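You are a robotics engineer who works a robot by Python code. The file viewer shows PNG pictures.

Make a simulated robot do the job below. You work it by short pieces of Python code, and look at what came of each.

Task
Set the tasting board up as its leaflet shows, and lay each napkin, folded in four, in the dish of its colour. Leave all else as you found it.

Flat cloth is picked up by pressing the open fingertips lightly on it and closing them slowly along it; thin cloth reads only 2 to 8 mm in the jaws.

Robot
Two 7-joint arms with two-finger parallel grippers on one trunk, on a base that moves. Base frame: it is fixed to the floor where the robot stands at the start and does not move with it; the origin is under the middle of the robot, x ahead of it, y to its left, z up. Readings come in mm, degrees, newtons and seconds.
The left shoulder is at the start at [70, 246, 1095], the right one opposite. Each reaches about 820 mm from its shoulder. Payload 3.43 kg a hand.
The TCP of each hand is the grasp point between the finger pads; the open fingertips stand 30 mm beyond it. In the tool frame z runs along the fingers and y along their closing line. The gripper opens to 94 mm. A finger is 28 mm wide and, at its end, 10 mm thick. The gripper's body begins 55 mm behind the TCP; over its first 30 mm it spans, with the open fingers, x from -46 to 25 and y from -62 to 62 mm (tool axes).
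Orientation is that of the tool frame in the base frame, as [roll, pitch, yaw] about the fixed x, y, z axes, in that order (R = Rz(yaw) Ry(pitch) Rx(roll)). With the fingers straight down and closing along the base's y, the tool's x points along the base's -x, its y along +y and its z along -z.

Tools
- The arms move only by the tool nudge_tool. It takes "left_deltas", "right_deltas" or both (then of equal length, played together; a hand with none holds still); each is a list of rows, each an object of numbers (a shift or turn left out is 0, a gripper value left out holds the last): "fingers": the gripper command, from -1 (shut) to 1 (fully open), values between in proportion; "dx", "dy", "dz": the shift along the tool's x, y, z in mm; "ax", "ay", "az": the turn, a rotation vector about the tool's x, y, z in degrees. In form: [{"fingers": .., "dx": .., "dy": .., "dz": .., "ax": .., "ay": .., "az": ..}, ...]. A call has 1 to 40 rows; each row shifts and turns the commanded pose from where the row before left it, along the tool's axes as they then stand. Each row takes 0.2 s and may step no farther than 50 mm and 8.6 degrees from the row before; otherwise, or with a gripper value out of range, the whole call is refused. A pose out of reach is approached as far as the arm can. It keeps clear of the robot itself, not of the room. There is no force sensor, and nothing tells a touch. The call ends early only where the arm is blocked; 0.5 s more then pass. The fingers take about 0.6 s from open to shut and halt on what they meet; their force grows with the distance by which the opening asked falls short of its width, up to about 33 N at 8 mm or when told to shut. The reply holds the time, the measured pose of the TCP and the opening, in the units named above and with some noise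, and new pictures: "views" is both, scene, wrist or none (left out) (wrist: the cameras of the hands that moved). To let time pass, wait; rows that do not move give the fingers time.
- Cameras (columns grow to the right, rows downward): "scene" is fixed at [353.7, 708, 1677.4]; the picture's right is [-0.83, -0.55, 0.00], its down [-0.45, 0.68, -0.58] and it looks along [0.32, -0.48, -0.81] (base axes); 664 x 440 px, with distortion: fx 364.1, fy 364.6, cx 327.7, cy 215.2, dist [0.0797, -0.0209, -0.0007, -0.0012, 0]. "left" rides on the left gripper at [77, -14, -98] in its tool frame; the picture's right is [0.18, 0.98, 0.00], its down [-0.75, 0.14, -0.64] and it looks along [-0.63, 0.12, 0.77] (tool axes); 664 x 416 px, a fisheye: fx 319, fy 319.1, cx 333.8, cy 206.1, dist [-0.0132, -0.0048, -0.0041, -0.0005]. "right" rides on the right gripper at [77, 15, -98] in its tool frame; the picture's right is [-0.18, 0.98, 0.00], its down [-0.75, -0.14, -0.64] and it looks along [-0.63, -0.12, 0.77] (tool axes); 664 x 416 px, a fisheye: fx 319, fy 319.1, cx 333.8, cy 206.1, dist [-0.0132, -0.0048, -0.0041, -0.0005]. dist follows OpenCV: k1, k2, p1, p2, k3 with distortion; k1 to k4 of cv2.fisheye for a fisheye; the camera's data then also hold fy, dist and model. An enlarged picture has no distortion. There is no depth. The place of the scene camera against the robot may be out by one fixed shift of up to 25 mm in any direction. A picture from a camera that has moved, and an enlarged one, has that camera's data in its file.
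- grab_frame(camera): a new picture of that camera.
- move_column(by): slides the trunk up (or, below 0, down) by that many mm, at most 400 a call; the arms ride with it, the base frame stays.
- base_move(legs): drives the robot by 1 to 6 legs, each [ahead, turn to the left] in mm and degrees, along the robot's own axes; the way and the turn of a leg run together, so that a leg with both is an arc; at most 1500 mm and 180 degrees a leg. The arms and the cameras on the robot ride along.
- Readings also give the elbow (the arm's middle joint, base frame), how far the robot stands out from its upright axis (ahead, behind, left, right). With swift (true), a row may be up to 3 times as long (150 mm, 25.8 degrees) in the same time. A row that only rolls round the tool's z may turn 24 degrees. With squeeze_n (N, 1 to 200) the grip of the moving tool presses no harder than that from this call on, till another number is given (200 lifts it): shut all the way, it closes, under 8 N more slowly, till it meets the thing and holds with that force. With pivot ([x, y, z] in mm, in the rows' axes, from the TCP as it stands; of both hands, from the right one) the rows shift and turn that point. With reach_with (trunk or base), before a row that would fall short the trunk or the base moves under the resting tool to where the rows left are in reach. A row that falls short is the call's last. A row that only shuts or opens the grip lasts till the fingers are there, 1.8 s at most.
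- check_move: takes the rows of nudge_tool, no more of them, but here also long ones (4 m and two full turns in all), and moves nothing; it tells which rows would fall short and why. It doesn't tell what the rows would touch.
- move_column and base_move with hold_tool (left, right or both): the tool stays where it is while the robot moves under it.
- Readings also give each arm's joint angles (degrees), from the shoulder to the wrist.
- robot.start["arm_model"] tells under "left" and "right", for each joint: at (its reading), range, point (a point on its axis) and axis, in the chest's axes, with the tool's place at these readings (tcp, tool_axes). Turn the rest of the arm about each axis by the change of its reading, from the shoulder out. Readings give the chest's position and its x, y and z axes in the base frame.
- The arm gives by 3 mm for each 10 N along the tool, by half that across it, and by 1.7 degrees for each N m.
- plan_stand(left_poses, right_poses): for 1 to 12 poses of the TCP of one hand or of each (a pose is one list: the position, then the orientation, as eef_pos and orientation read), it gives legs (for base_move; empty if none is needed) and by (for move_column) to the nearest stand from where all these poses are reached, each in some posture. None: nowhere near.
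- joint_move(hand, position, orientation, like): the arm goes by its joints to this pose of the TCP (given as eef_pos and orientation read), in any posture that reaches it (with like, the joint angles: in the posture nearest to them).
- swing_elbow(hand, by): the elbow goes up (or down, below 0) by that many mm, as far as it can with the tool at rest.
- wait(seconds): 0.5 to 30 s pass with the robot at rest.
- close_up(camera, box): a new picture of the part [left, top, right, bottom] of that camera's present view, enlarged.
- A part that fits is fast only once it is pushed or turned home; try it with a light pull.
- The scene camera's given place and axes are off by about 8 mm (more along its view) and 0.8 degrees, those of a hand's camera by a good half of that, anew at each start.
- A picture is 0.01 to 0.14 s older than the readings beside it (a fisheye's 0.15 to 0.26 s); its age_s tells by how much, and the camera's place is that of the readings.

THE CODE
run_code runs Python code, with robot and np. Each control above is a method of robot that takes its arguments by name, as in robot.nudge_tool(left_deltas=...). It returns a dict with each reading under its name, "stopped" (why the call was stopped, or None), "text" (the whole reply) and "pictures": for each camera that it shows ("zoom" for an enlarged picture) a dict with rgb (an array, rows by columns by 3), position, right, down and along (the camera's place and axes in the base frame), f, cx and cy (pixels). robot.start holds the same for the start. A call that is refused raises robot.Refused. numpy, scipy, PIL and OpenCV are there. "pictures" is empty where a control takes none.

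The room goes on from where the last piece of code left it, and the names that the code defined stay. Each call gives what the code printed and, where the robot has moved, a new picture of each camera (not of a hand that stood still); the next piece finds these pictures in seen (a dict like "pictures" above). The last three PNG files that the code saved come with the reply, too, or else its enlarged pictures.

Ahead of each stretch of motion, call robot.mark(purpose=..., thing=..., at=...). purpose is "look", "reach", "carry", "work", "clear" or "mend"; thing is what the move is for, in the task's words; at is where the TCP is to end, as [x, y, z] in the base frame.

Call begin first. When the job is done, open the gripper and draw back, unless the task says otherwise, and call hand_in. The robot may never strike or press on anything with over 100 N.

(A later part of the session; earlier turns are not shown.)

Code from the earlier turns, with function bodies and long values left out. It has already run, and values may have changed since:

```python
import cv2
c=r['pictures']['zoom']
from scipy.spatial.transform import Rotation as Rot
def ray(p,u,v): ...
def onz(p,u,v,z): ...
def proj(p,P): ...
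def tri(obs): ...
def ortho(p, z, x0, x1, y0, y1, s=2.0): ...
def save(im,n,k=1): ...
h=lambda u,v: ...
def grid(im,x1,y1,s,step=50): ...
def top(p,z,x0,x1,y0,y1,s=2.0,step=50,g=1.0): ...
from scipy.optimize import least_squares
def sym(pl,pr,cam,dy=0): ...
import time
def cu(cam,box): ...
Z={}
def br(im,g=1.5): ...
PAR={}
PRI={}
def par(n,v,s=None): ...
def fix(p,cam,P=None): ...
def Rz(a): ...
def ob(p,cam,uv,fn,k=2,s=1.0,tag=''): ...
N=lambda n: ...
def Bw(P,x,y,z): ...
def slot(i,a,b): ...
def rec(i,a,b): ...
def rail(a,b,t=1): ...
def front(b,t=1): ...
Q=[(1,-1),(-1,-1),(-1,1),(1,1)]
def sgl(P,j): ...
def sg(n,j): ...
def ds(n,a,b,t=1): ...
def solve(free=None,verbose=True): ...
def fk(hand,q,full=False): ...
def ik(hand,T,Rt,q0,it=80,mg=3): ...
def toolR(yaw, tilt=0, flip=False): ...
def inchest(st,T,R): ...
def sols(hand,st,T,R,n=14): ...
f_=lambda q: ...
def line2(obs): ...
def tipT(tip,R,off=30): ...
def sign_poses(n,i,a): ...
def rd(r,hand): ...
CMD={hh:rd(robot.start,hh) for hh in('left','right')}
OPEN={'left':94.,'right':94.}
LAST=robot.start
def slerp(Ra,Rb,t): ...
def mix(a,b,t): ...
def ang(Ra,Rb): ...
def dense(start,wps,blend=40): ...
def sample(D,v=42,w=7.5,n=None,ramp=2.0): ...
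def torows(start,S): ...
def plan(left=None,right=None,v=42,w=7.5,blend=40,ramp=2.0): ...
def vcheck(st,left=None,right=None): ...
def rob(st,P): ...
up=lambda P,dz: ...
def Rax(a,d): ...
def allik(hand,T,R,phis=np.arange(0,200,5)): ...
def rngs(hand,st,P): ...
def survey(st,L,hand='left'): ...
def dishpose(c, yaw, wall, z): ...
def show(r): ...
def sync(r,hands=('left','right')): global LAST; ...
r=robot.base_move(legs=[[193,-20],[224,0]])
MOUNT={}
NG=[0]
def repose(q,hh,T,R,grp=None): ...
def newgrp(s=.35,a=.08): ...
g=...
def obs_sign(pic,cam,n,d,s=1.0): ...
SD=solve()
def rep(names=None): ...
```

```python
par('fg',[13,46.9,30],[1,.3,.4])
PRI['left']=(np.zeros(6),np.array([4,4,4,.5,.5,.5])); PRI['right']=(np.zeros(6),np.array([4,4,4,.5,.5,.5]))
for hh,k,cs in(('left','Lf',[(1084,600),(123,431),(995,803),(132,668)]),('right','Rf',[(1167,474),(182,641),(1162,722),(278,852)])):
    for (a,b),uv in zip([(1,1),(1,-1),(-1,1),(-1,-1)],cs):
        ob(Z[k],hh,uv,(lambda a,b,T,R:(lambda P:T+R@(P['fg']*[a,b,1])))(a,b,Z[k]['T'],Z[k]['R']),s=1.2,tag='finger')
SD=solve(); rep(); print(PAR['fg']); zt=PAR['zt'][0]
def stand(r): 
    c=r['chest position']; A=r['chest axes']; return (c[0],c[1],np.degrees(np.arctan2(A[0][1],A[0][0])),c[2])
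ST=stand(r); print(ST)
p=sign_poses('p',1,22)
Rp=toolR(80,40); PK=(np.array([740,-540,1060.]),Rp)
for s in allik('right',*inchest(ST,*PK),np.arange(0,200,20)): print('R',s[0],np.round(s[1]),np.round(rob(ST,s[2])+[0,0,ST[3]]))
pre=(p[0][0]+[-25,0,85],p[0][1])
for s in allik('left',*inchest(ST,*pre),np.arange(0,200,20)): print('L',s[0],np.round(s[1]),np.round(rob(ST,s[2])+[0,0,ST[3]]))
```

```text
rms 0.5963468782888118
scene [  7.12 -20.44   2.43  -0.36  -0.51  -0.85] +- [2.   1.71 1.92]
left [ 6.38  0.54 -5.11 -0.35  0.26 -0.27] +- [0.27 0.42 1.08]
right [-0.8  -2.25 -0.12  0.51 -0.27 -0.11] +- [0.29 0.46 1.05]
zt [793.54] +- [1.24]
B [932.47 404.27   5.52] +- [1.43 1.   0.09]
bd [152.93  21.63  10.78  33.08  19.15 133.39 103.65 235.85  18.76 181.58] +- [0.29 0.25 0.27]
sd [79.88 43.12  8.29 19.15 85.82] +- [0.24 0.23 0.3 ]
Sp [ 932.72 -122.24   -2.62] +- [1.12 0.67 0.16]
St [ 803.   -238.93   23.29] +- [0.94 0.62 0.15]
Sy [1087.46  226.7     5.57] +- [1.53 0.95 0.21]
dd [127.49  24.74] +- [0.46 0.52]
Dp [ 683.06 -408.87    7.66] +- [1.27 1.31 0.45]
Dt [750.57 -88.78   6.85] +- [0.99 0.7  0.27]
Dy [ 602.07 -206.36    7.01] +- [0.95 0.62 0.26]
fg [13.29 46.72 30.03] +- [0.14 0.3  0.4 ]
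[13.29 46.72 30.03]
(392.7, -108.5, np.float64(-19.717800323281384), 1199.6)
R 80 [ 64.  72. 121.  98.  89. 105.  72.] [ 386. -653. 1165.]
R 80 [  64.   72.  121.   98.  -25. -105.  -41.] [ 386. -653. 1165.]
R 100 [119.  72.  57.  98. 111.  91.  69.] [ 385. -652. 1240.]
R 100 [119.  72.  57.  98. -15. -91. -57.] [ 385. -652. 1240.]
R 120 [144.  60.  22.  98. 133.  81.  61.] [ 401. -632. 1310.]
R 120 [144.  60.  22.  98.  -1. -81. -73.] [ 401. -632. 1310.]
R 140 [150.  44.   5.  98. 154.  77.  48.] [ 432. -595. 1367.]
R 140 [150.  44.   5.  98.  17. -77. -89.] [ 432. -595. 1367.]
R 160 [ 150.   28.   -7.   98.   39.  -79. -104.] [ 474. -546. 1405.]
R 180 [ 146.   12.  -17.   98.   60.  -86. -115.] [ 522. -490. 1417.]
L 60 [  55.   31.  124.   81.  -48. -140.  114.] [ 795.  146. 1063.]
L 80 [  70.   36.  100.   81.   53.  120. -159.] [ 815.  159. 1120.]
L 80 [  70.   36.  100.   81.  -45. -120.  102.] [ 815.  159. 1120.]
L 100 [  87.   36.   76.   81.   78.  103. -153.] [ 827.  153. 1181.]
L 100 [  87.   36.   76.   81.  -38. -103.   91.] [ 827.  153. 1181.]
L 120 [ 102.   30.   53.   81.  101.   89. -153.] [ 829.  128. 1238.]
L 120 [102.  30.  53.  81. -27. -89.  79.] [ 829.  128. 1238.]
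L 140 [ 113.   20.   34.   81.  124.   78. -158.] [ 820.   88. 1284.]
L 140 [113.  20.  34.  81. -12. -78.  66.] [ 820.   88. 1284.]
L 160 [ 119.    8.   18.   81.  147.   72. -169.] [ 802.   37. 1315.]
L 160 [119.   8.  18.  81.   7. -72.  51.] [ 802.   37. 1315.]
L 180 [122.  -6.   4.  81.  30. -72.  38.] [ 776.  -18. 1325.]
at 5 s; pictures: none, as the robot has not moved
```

```python
def handpts(T,R,o=94,hh='left'):
    c=[[a,b*(o/2+10),30] for a in(-14,14) for b in(-1,1)]+[[a,b,z] for a in(-46,25) for b in(-62,62) for z in(-55,-125)]
    cy=-14 if hh=='left' else 15
    c+=[[98,cy+b,-117] for b in(-18,18)]+[[80,cy+b,-92] for b in(-18,18)]+[[a,b,-190] for a,b in((-45,0),(45,0),(0,45),(0,-45))]
    return T+np.array(c,float)@R.T
pc=fix(c,'scene'); LA=onz(pc,323,428,zt); LB=onz(pc,493,233,zt); le=(LB-LA)/np.linalg.norm(LB-LA); o,d=ray(pc,170,190); LT=o+d*((LA-o)@le)/(d@le)
lu=(LT-LA)/np.linalg.norm(LT-LA); ln=np.cross(le,lu); print(LA,LB,LT,ln)
def leafd(P):
    P=np.atleast_2d(P)-LA; a=np.clip(P@le,0,np.linalg.norm(LB-LA)); b=np.clip(P@lu,0,np.linalg.norm(LT-LA))
    return np.linalg.norm(P-np.outer(a,le)-np.outer(b,lu),axis=1).min()
def world(st,T,R): return rob(st,T)+[0,0,st[3]],Rz(st[2])@R
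q0=np.array(r['left_joint angles']); q1=np.array([102,30,53,81,-27,-89,79.])
for t in np.linspace(0,1,9):
    T,R=world(ST,*fk('left',q0+(q1-q0)*t)); H=handpts(T,R); print(T,R[:,2],'leaf',round(leafd(H)),'low',round(H[:,2].min()))
print('grasp leaf clearance',leafd(handpts(*p[0])))
PL=plan(right=[PK]); print(robot.check_move(right_deltas=torows(CMD['right'],PL['right']))['text'],len(PL['right']))
```

```text
[974.92  61.94 793.54] [1013.97 -358.18  793.54] [1126.55   76.03 1056.04] [-0.86 -0.08  0.5 ]
[ 750.12  -81.83 1150.8 ] [ 0. -0. -1.] leaf 337 low 1121
[ 851.97 -151.49 1154.29] [ 0.33 -0.29 -0.9 ] leaf 257 low 1107
[ 927.57 -211.34 1178.34] [ 0.52 -0.55 -0.65] leaf 202 low 1118
[ 963.4  -260.77 1200.04] [ 0.52 -0.76 -0.39] leaf 181 low 1135
[ 960.35 -296.65 1195.59] [ 0.33 -0.91 -0.25] leaf 187 low 1131
[ 933.21 -309.32 1151.19] [ 0.03 -0.96 -0.29] leaf 177 low 1087
[ 904.44 -285.83 1071.45] [-0.25 -0.83 -0.51] leaf 153 low 1006
[ 895.21 -219.54  980.25] [-0.41 -0.48 -0.77] leaf 118 low 921
[ 917.33 -120.05  911.3 ] [-0.38  0.03 -0.92] leaf 78 low 878
grasp leaf clearance 14.405308198485915
every row is in reach 16
at 5 s; pictures: scene
```

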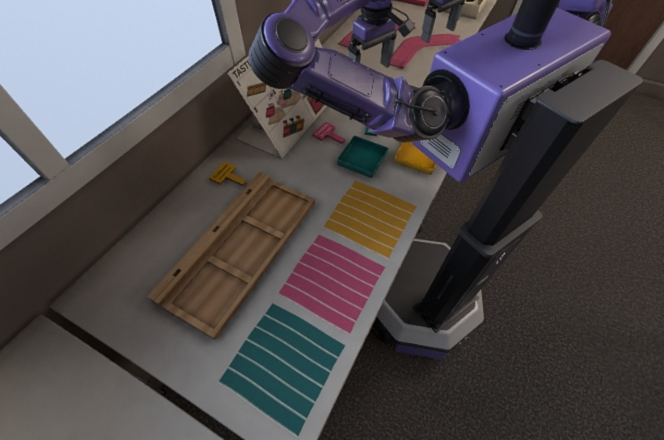

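```python
def go(left=None,right=None,v=42,w=7.5,blend=40,ramp=2.0,check=True,quiet=False,tail=0,**kw):
    global LAST
    PL=plan(left,right,v,w,blend,ramp); rows={hh+'_deltas':torows(CMD[hh],S+[S[-1]]*tail) for hh,S in PL.items()}
    n=len(next(iter(rows.values()))); assert n<=40,n
    if check:
        t=robot.check_move(**rows)['text']
        if 'every row is in reach' not in t: print('NOT MOVED:',n,'rows;',t); raise RuntimeError('reach')
    r=robot.nudge_tool(**rows,**kw); LAST=r
    for hh,S in PL.items(): CMD[hh]=S[-1][:2]; OPEN[hh]=S[-1][2]
    if not quiet or r['stopped']: print(n,'rows'); show(r)
    if r['stopped']: print(r['text']); raise RuntimeError('stopped')
    return r
def eul(R): return [float(x) for x in Rot.from_matrix(R).as_euler('xyz',degrees=True)]
def jm(hh,T,R,like):
    global LAST
    r=robot.joint_move(hand=hh,position=[float(x) for x in T],orientation=eul(R),like=[float(x) for x in like]); LAST=r; CMD[hh]=(np.array(T,float),R); show(r); return r
def mark(p_,thing,at): robot.mark(purpose=p_,thing=thing,at=[round(float(x),1) for x in at])
def signgrasp(n,a,dz=1.0,fwd=6):
    S=PAR['S'+n]; R=toolR(S[2],-a); low=np.r_[S[:2],PAR['zt'][0]+dz]+Rz(S[2])[:,0]*fwd
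    return low-R@[-13*np.sign(a),0,30],R
mark('clear','room for the left hand at the signs',PK[0]); r=go(right=[PK])
G=signgrasp('p',20); pre=(G[0]+[-15,0,80],G[1])
mark('reach','pink sign',G[0]); r=jm('left',*pre,[102,30,53,81,-27,-89,79])
```

```text
16 rows
None t 8.9 base [390.7, -108.0, -20.0] chest [390.6, -107.1, 1200.0]
  left [ 748.6  -78.7 1151.5] [180.0, 0.0, 160.4] open 93.8 err [-2.6  2.4  0.9] [-0.03 -0.09  0.  ] q [ 138.   53.   71.  132.   91.  106. -140.] elbow [ 746.  256. 1342.]
  right [ 737.9 -538.3 1059.9] [180.0, 40.0, -99.8] open 93.9 err [-2.1  1.7 -0.1] [-0.   0.   0.2] q [128.  70.  45.  98. -12. -88. -61.] elbow [ 386. -648. 1257.]
None t 13.2 base [390.7, -108.0, -20.0] chest [392.8, -106.7, 1198.7]
  left [ 922.  -122.4  907.5] [179.9, -20.0, 177.2] open 93.8 err [0.24 0.02 0.32] [ 0.09 -0.   -0.22] q [102.  29.  52.  81. -29. -86.  78.] elbow [ 826.  128. 1239.]
  right [ 737.9 -538.3 1059.9] [180.0, 39.9, -100.0] open 93.9 err [-2.1  1.7 -0.1] [-0.1   0.02  0.  ] q [129.  70.  45.  98. -12. -88. -60.] elbow [ 387. -646. 1258.]
at 13 s; pictures: scene, right, left
```

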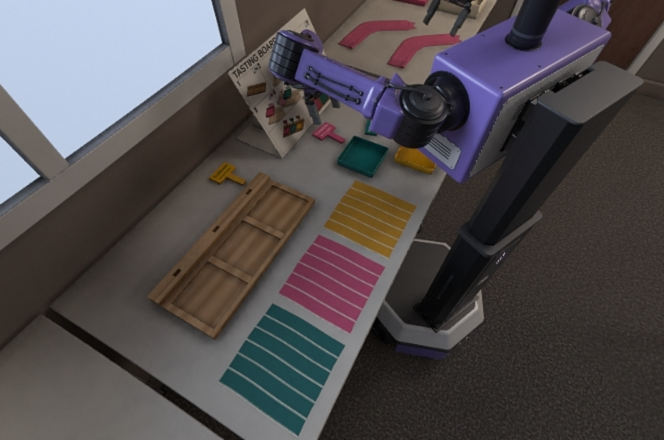

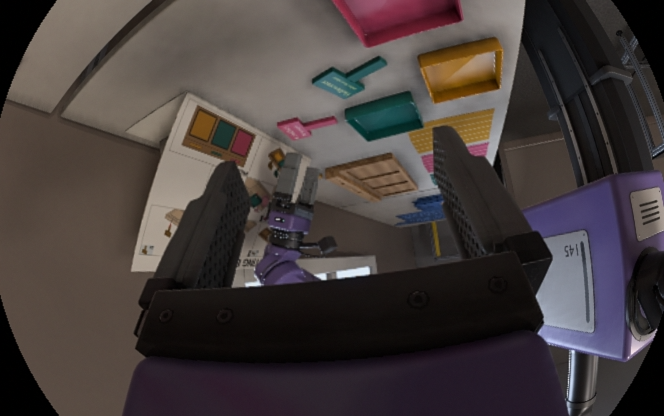

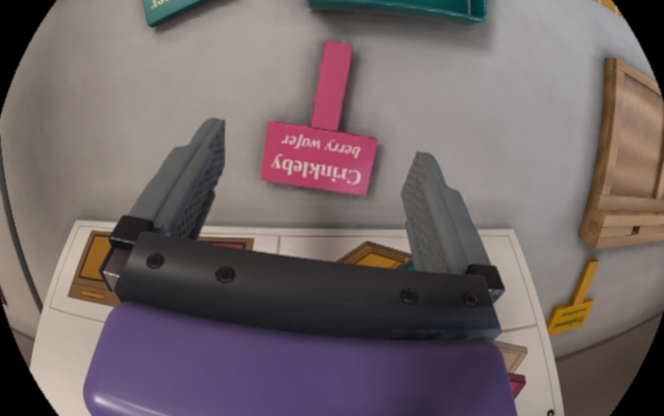

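```python
def shots(hh,boxes,rr=None,g=1.2,k=2):
    rr=rr or LAST; grp=newgrp()
    for name,b in boxes.items():
        q=cu(hh,b); T,R=rd(rr,hh); given=R.T@(q['position']-T)
        Z[name]=repose(q,hh,T,R,grp); save(br(q['rgb'],g),name+'.png',k)
    print(hh,'given cam offset',given)
shots('left',{'L3a':[240,30,400,205],'L3b':[545,45,664,345]})
shots('right',{'R3a':[270,50,430,210]},g=1.6)
```

```text
left given cam offset [ 77.84 -14.81 -96.31]
right given cam offset [ 78.16  12.66 -98.07]
at 13 s; pictures: L3a.png, L3b.png, R3a.png
```

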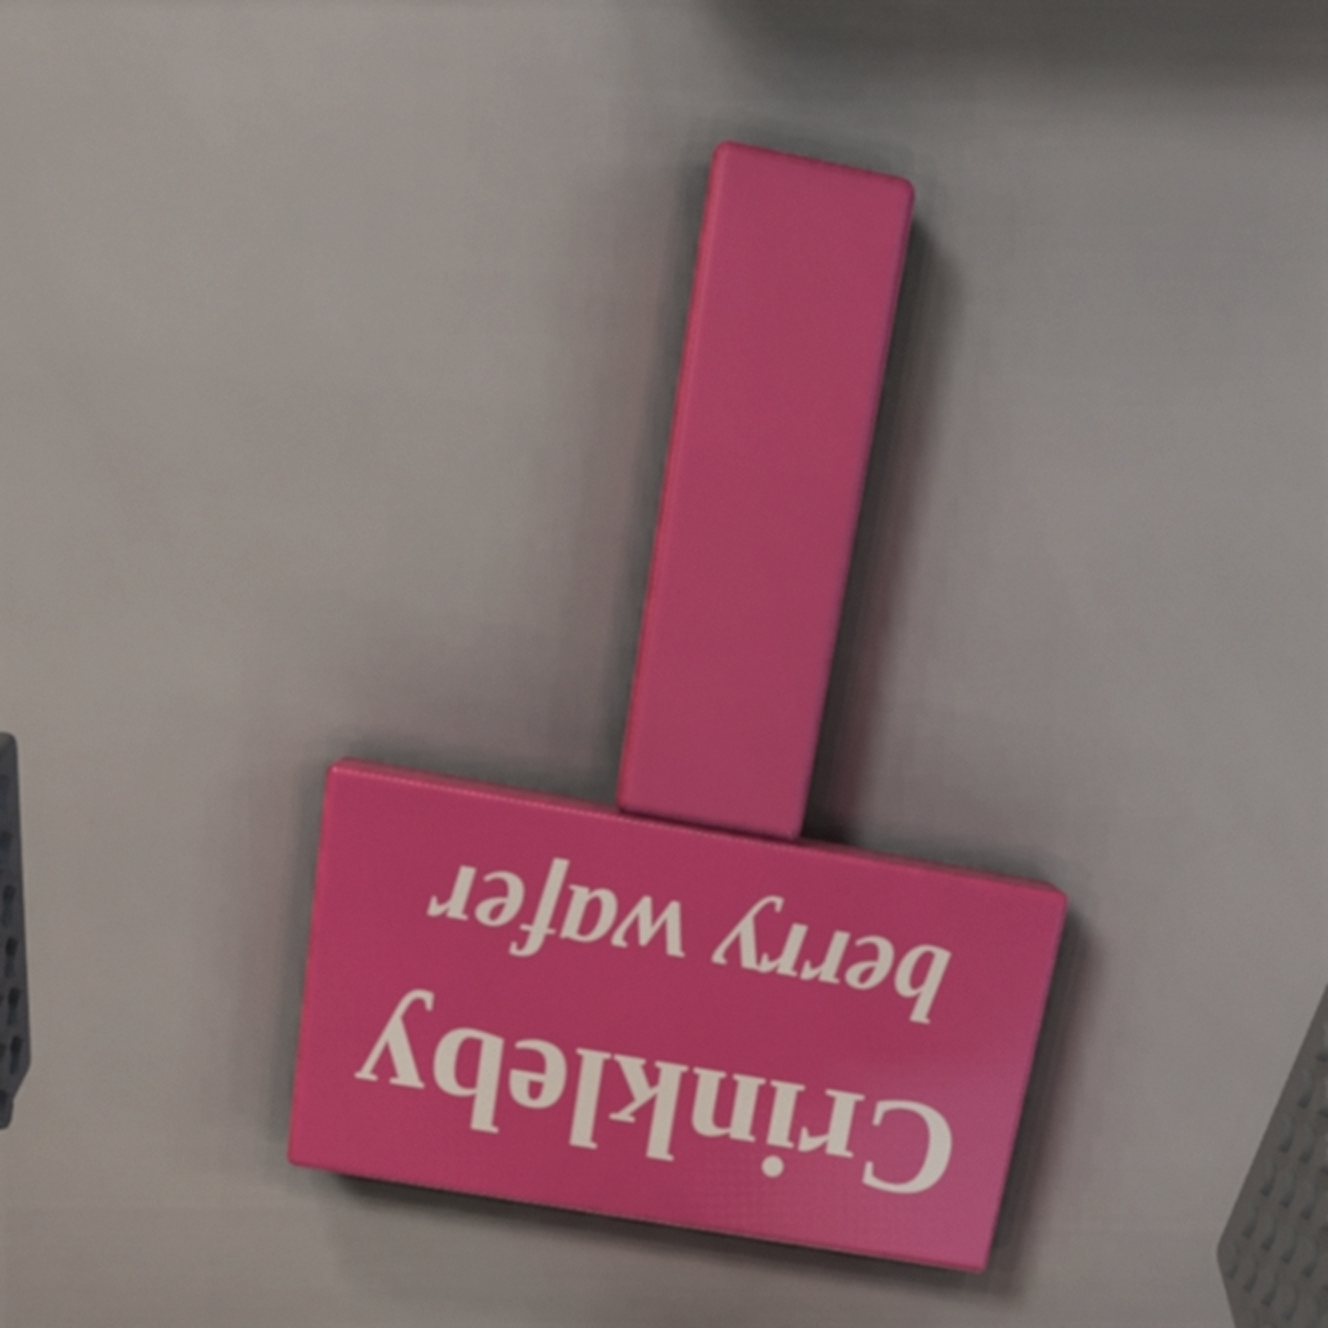

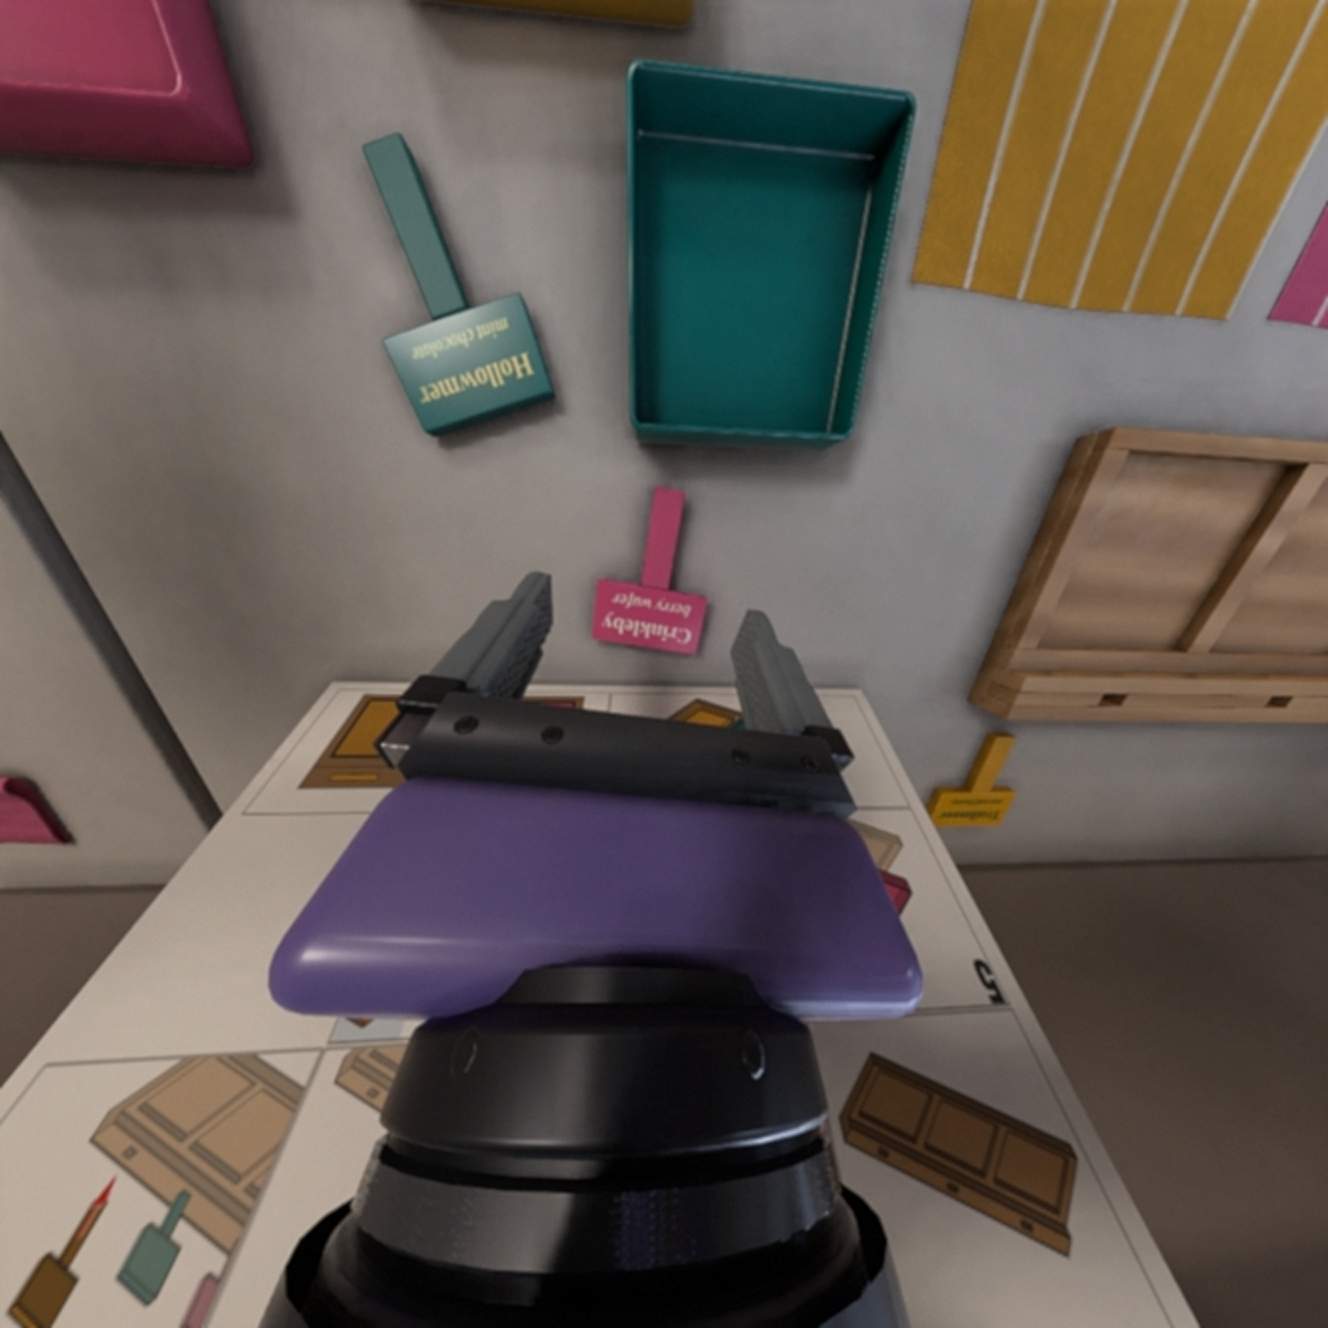

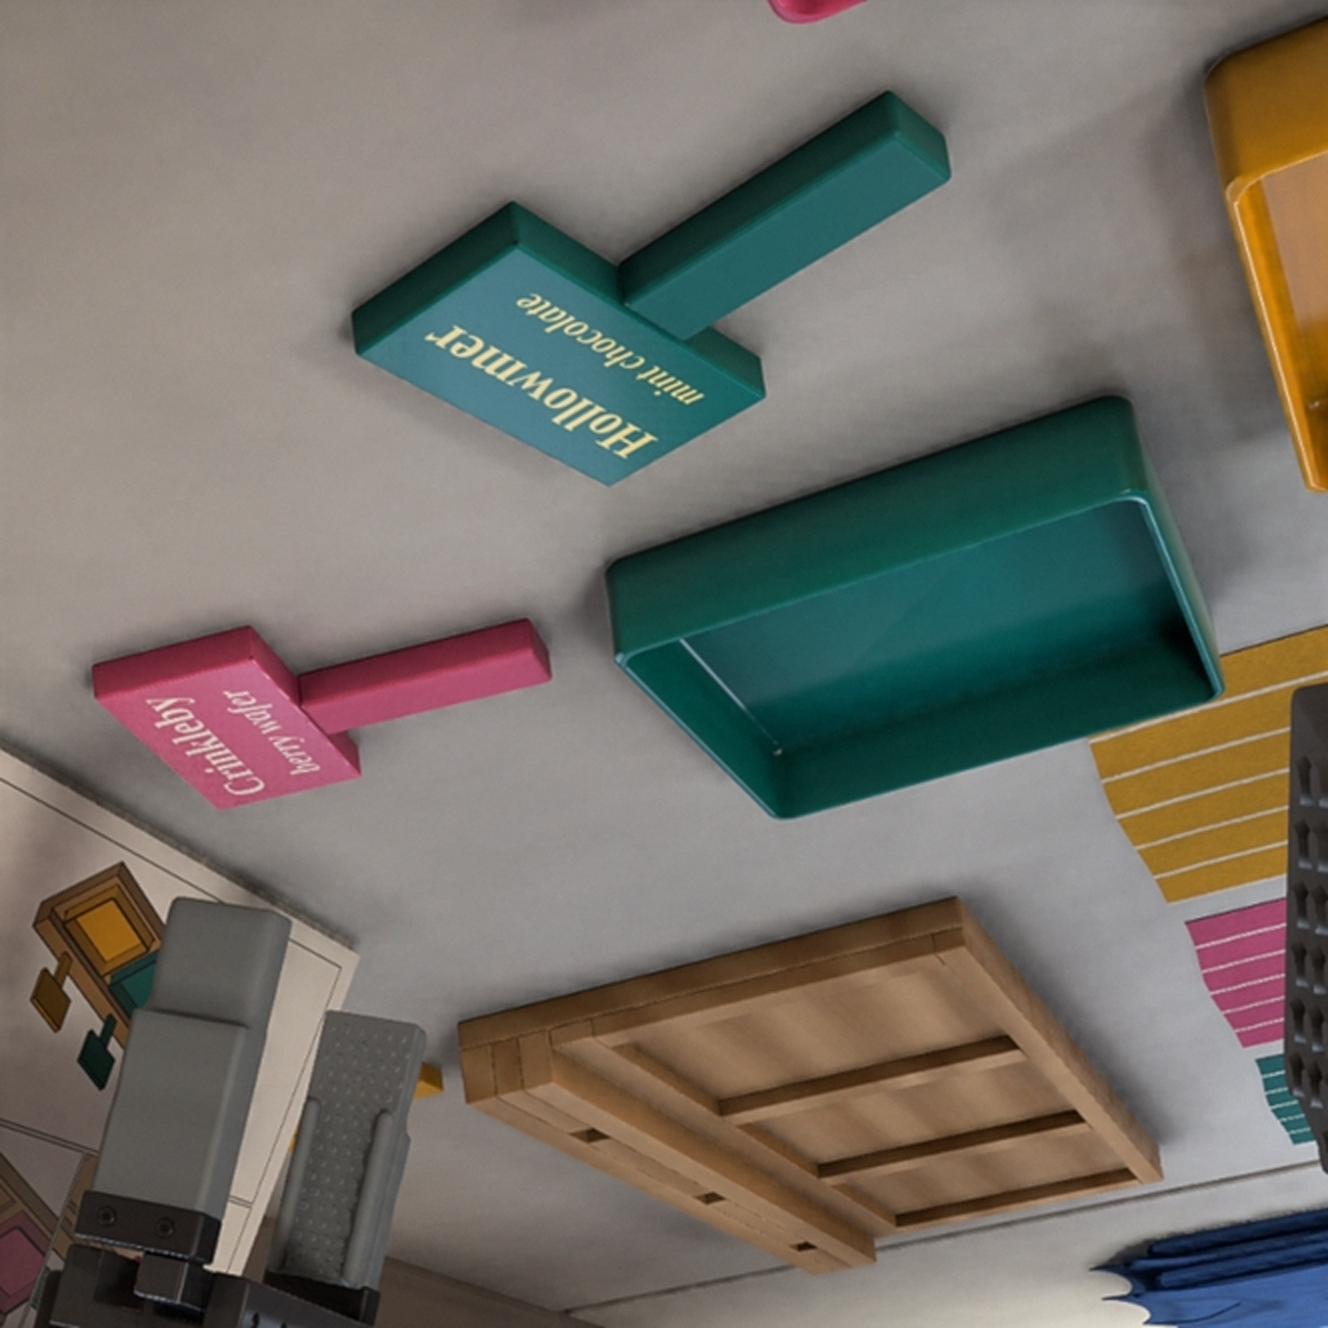

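```python
for g in('g3','g4'): PRI[g]=(np.zeros(6),np.array([2,2,.6,.1,.1,.1]))
obs_sign(Z['L3a'],'left','p',{0:(986,1273),1:(287,1162),2:(329,766),3:(1068,894),5:(714,140),6:(917,182)},1.5)
obs_sign(Z['L3b'],'left','t',{0:(552,394),1:(425,432),2:(384,338),3:(521,293),5:(362,145),6:(399,132)})
obs_sign(Z['L3b'],'left','y',{3:(1015,793),0:(1003,825),1:(934,826)})
for uv,fn,tg in [((913,282),N('yfr'),'nap'),((1229,319),N('yfl'),'nap'),((1268,319),N('pfr'),'nap'),((1114,429),front(-1),'board'),((1113,700),slot(-1,0,0),'board'),((1279,702),slot(0,0,0),'board'),((1006,720),rail(1,-1),'board')]: ob(Z['L3b'],'left',uv,fn,tag=tg)
for q,uv in zip(Q,[(633,432),(632,62),(914,94),(851,436)]): ob(Z['L3b'],'left',uv,ds('t',*q),s=2,tag='disht')
obs_sign(Z['R3a'],'right','t',{0:(610,487),1:(356,354),2:(517,243),3:(767,397),5:(896,133),6:(951,177),8:(889,90),9:(512,201),11:(351,312)})
obs_sign(Z['R3a'],'right','p',{0:(219,809),1:(95,698),2:(253,657),3:(361,776),5:(531,650),6:(552,680),8:(528,618),9:(250,625),11:(92,665)})
for uv,fn in [((466,1103),rail(1,-1)),((555,1082),rail(-1,-1)),((966,940),front(-1)),((957,897),front(-1,0)),((812,1276),rail(1,1)),((877,1262),rail(-1,1)),((1164,1179),front(1)),((590,1135),slot(-1,0,0)),((709,1198),slot(0,0,0)),((803,1246),slot(1,0,0))]: ob(Z['R3a'],'right',uv,fn,tag='board')
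for q,uv in zip(Q,[(615,659),(1140,494),(1223,693),(777,818)]): ob(Z['R3a'],'right',uv,ds('t',*q),s=2.5,tag='disht')
t0=time.time(); SD=solve(); rep(); print([ (k,PAR[k]) for k in PAR if k[0]=='g'],time.time()-t0); zt=PAR['zt'][0]
```

```text
big left signy [466.75 412.75] [-3.14 -0.22]
  big right board [482.75 469.75] [-0.42  2.9 ]
rms 0.7279506161505117
scene [ 10.58 -21.95   3.69  -0.34  -0.48  -0.84] +- [1.75 1.58 1.84]
left [ 6.88  1.19 -8.16 -0.3   0.14 -0.36] +- [0.28 0.4  0.81]
right [-1.28 -1.7  -3.12  0.55 -0.09 -0.02] +- [0.27 0.36 0.81]
zt [800.] +- [0.59]
B [926.12 402.28   5.5 ] +- [0.93 0.79 0.07]
bd [151.75  21.46  10.7   33.04  19.04 132.39 102.82 234.05  18.67 180.22] +- [0.24 0.24 0.27]
sd [79.39 42.99  8.78 19.09 85.34] +- [0.2  0.16 0.18]
Sp [ 926.33 -120.21   -2.54] +- [0.52 0.44 0.11]
St [ 797.27 -236.07   23.26] +- [0.43 0.46 0.12]
Sy [1079.84  226.07    5.57] +- [0.94 0.69 0.21]
dd [126.48  24.64] +- [0.4 0.4]
Dp [ 678.41 -405.07    7.62] +- [0.99 1.18 0.45]
Dt [745.63 -86.73   6.79] +- [0.56 0.59 0.22]
Dy [ 597.72 -204.34    7.01] +- [0.68 0.55 0.25]
fg [13.55 47.58 29.89] +- [0.13 0.25 0.4 ]
[('g1', array([ 0.18, -0.02,  0.32,  0.14, -0.09, -0.  ])), ('g2', array([ 0.18,  0.16, -0.04, -0.11,  0.04, -0.06])), ('g3', array([-4.33,  2.88,  0.84,  0.05, -0.17, -0.05])), ('g4', array([-3.57,  0.87,  0.59,  0.09, -0.06,  0.  ])), ('g5', array([-0.21, -0.06, -0.38, -0.44,  0.34,  0.16])), ('g6', array([ 0.03, -0.17, -0.38, -0.01,  0.02,  0.07]))] 18.802892208099365
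at 13 s; pictures: none, as the robot has not moved
```

```python
_fix=fix
def fix(p,cam,P=None):
    P=P or PAR; q=_fix(p,cam,P); s=1+P['F'+cam][0]/100; q['f']=p['f']*s
    if 'fy' in p: q['fy']=p['fy']*s
    return q
for cam in('scene','left','right'): par('F'+cam,0,1.0)
for g in ('g1','g2','g3','g4','g5','g6'): PRI[g][1][3:]=.2
SD=solve(); rep(); print([ (k,PAR[k]) for k in PAR if k[0]=='g'])
for hh in('left','right'):
    q=robot.grab_frame(camera=hh)['pictures'][hh]; T,R=rd(LAST,hh); A=np.stack([q['right'],q['down'],q['along']],1)
    print(hh,np.degrees(Rot.from_matrix(A@(R@MOUNT[hh][1]).T).as_rotvec()))
T,R=world(stand(LAST),*fk('left',LAST['left_joint angles'])); print(T,eul(R))
```

```text
big left signy [466.75 412.75] [-2.89  0.34]
  big right board [482.75 469.75] [-0.58  2.91]
rms 0.6421603007388033
scene [ 11.95 -22.42  10.18  -0.36  -0.52  -0.86] +- [1.99 1.8  5.16]
left [ 6.87  1.2  -7.78 -0.28  0.13 -0.36] +- [0.41 0.53 0.95]
right [-1.23 -1.91 -2.67  0.48 -0.1  -0.05] +- [0.43 0.5  1.01]
zt [800.07] +- [0.68]
B [925.32 401.51   5.55] +- [1.12 1.02 0.08]
bd [151.48  21.42  10.69  32.94  18.92 132.22 102.72 233.64  18.65 180.09] +- [0.29 0.24 0.27]
sd [79.34 42.97  8.75 19.09 85.32] +- [0.21 0.17 0.19]
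Sp [ 925.95 -120.39   -2.48] +- [0.64 0.52 0.12]
St [ 796.94 -236.35   23.29] +- [0.51 0.53 0.13]
Sy [1079.16  225.74    5.62] +- [1.11 0.94 0.21]
dd [126.48  24.62] +- [0.42 0.41]
Dp [ 678.16 -405.35    7.6 ] +- [1.03 1.26 0.45]
Dt [745.21 -87.12   6.84] +- [0.64 0.65 0.23]
Dy [ 597.49 -204.52    7.01] +- [0.76 0.62 0.25]
fg [13.52 47.48 29.88] +- [0.13 0.25 0.4 ]
Fscene [-0.5] +- [0.46]
Fleft [-0.01] +- [0.27]
Fright [-0.13] +- [0.25]
[('g1', array([ 0.08, -0.14,  0.15,  0.11, -0.12, -0.02])), ('g2', array([ 0.14,  0.21,  0.04, -0.13,  0.1 , -0.08])), ('g3', array([-5.58,  3.  ,  0.64, -0.01, -0.28, -0.02])), ('g4', array([-4.19,  0.13,  0.37,  0.19, -0.08,  0.  ])), ('g5', array([-0.05, -0.02, -0.25, -0.5 ,  0.47,  0.26])), ('g6', array([ 0.01, -0.12, -0.29, -0.07,  0.05,  0.11]))]
left [0.12 0.03 0.1 ]
right [ 0.07 -0.08  0.03]
[ 922.77 -122.41  907.7 ] [179.90684227508447, -20.025079385473973, 177.15782900222737]
at 13 s; pictures: none, as the robot has not moved
```

```python
def fixg(p,cam):
    q=fix(p,cam)
    if 'grp' in p:
        g=PAR[p['grp']]; q['position']=q['position']+g[:3]; Rg=Rot.from_rotvec(np.radians(g[3:])).as_matrix()
        for k in('right','down','along'): q[k]=Rg@q[k]
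    return q
def pnp(pic,cam,pts,uvs,T0,R0,rs=1.0,k=2):
    # pose of a known shape in the frame of the arm's readings, from one picture; soft prior on its turn
    q=fix(pic,cam); pts=np.array(pts,float); uv=(np.array(uvs,float)-(k-1)/2)/k
    f=lambda x: np.r_[(proj(q,x[:3]+pts@(Rot.from_rotvec(np.radians(x[3:])).as_matrix()@R0).T)-uv).ravel(),x[3:]/rs]
    s=least_squares(f,np.r_[T0,0,0,0]); return s.x[:3],Rot.from_rotvec(np.radians(s.x[3:])).as_matrix()@R0,s.x[3:],np.abs(s.fun[:-3]).max()
def sign_pnp(pic,cam,d,T0,R0,rs=1.0): return pnp(pic,cam,[sgl(PAR,j) for j in d],list(d.values()),T0,R0,rs)
zt=PAR['zt'][0]
o=sign_pnp(Z['L3a'],'left',{0:(986,1273),1:(287,1162),2:(329,766),3:(1068,894),5:(714,140),6:(917,182)},np.r_[PAR['Sp'][:2],zt],Rz(PAR['Sp'][2]))
print(o[0],o[2],o[3])
pc=fix(c,'scene'); LA=onz(pc,323,428,zt); LB=onz(pc,493,233,zt); le=(LB-LA)/np.linalg.norm(LB-LA); o_,d=ray(pc,170,190); LT=o_+d*((LA-o_)@le)/(d@le); lu=(LT-LA)/np.linalg.norm(LT-LA)
print(LA,LB,LT)
G=signgrasp('p',20); print(G[0],leafd(handpts(*G)))
```

```text
[ 927.95 -118.52  801.11] [ 0.72 -0.61 -0.15] 1.8999665855290004
[967.77  62.02 800.07] [1006.88 -355.38  800.07] [1117.93   76.1  1060.38]
[ 929.99 -120.57  833.71] 21.676358091913528
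at 13 s; pictures: none, as the robot has not moved
```

```python
def sgrasp(S,yaw,a,dz=.7,fwd=6):
    R=toolR(yaw,-a); low=np.array(S,float)+[0,0,dz]+Rz(yaw)[:,0]*fwd
    return low-R@[-13*np.sign(a),0,30],R
def grip(hh,o,n=1,**kw):
    global LAST
    o0=OPEN[hh]; rows=[dict(fingers=float(np.clip((o0+(o-o0)*(i+1)/n)/47-1,-1,1))) for i in range(n)]
    r=robot.nudge_tool(**{hh+'_deltas':rows},**kw); LAST=r; OPEN[hh]=o; show(r); return r
G=sgrasp([928,-118.7,801.0],-2.6,20)
mark('reach','pink sign',G[0]); r=go(left=[(G[0]+[-2,0,25],G[1]),G],v=28,blend=20)
r=grip('left',0)
shots('left',{'L4a':[200,0,450,260]}); shots('right',{'R4a':[265,95,345,175]},g=1.6)
```

```text
5 rows
None t 14.7 base [390.7, -108.0, -20.0] chest [389.4, -107.7, 1196.9]
  left [ 933.2 -121.5  841.8] [178.6, -19.7, 177.6] open 93.8 err [ 1.16 -2.62  7.46] [ 1.3  -0.36 -0.28] q [ 94.  25.  52.  72. -32. -82.  73.] elbow [ 832.  104. 1197.]
  right [ 735.9 -539.2 1060.8] [-179.8, 40.0, -99.8] open 93.9 err [-4.1  0.8  0.8] [-0.03 -0.15  0.07] q [129.  70.  45.  98. -12. -88. -60.] elbow [ 385. -647. 1255.]
None t 15.4 base [390.7, -108.0, -20.0] chest [388.0, -106.4, 1196.4]
  left [ 933.7 -121.1  842.9] [-179.9, -19.4, 177.2] open 0.0 err [ 1.66 -2.22  8.56] [-0.12 -0.59 -0.17] q [ 94.  26.  52.  72. -33. -81.  72.] elbow [ 831.  107. 1198.]
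  right [ 736.1 -538.7 1061.5] [-179.9, 39.9, -99.9] open 93.9 err [-3.9  1.3  1.5] [-0.11 -0.06  0.04] q [129.  70.  45.  98. -12. -88. -60.] elbow [ 385. -647. 1255.]
left given cam offset [ 76.67 -13.84 -97.02]
right given cam offset [ 77.79  14.04 -96.48]
at 15 s; pictures: scene, left, L4a.png, R4a.png
```

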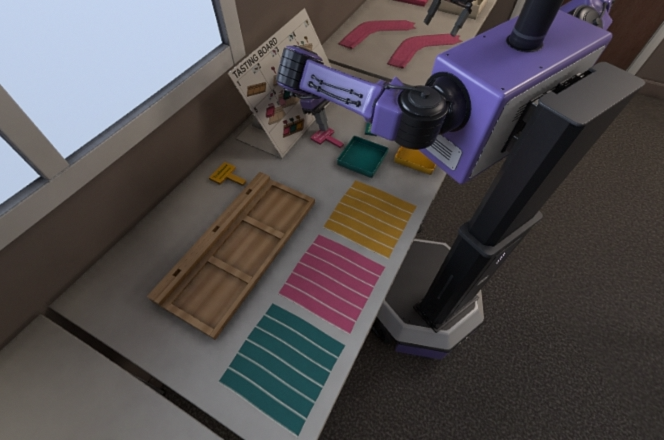

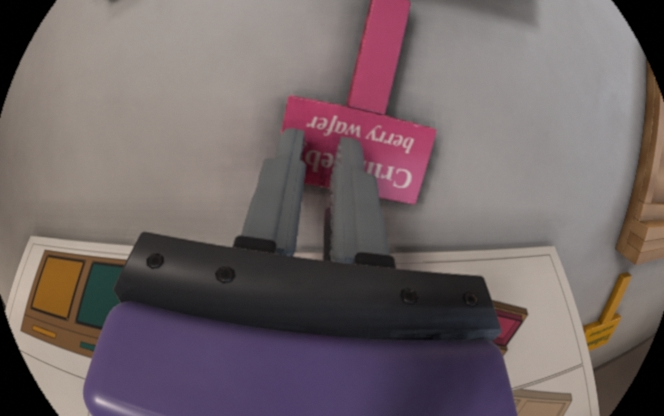

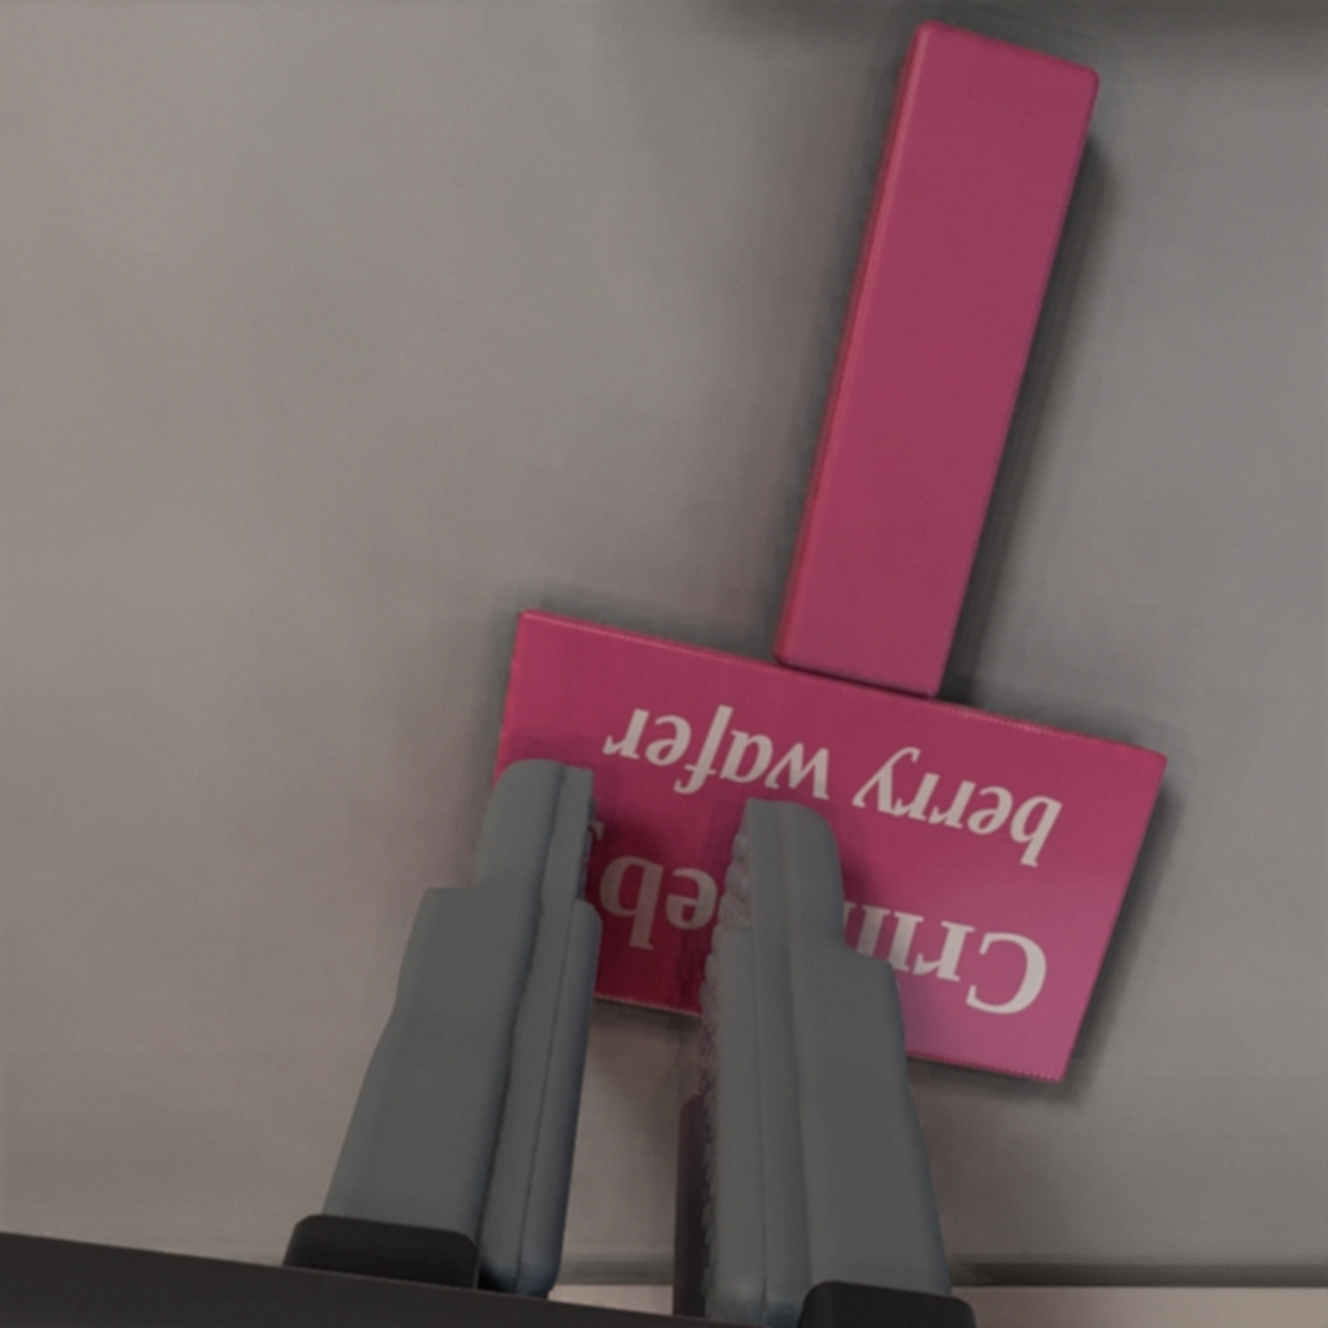

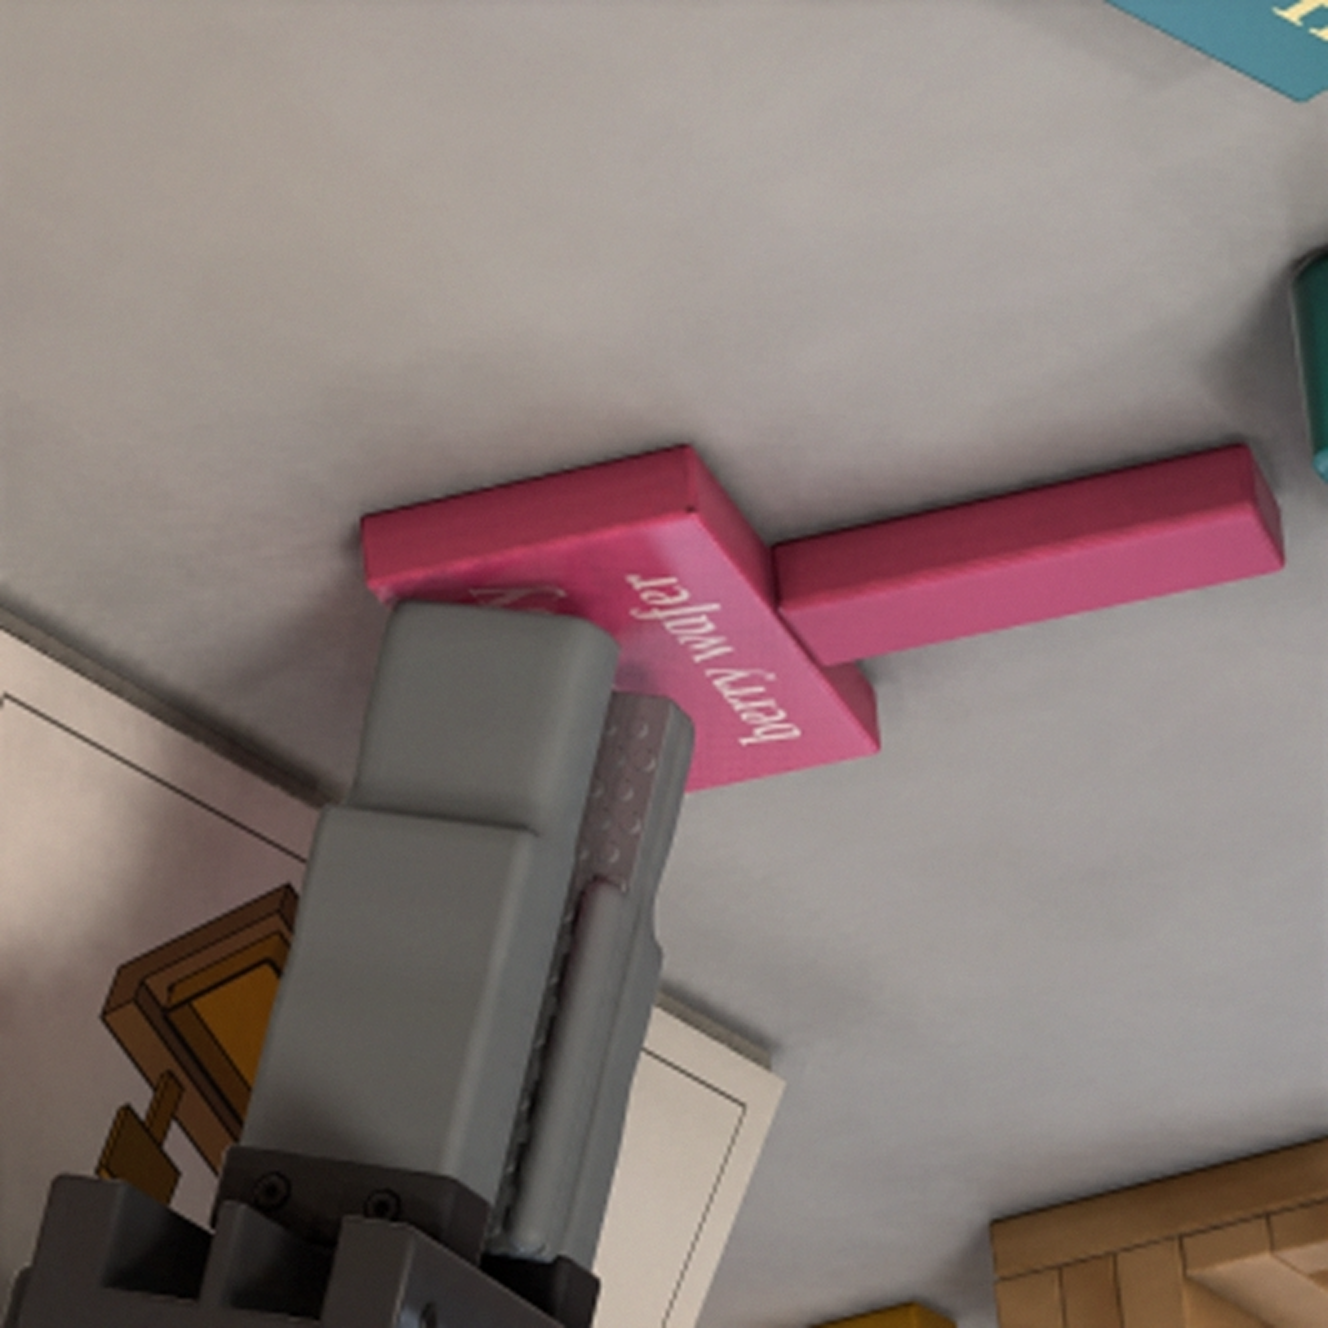

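```python
o=sign_pnp(Z['L4a'],'left',{0:(1061,1082),2:(522,611),3:(1168,757),5:(919,18),6:(1102,71)},np.r_[PAR['Sp'][:2],zt],Rz(PAR['Sp'][2]))
print(o[0],o[2],o[3])
r=robot.wait(seconds=.5); LAST=r; show(r)
Z['ps2']=cu('scene',[300,100,410,173]); 
im=np.vstack([br(Z['ps']['rgb']),br(Z['ps2']['rgb'])]); save(im,'cmp.png',1.5)
shots('left',{'L4b':[200,0,450,260]})
```

```text
[ 920.17 -101.27  799.34] [ 0.41  0.26 -2.14] 1.1159135062591758
None t 15.9 base [390.7, -108.0, -20.0] chest [388.2, -106.7, 1196.4]
  left [ 933.7 -121.1  842.9] [-179.9, -19.4, 177.2] open 0.0 err [ 1.66 -2.22  8.56] [-0.12 -0.59 -0.17] q [ 94.  26.  52.  72. -33. -81.  72.] elbow [ 831.  107. 1198.]
  right [ 736.3 -539.  1061.4] [-180.0, 40.1, -99.8] open 93.9 err [-3.7  1.   1.4] [ 0.1  -0.02  0.2 ] q [129.  70.  45.  98. -12. -89. -60.] elbow [ 385. -647. 1255.]
left given cam offset [ 76.77 -13.75 -96.99]
at 16 s; pictures: scene, cmp.png, L4b.png
```

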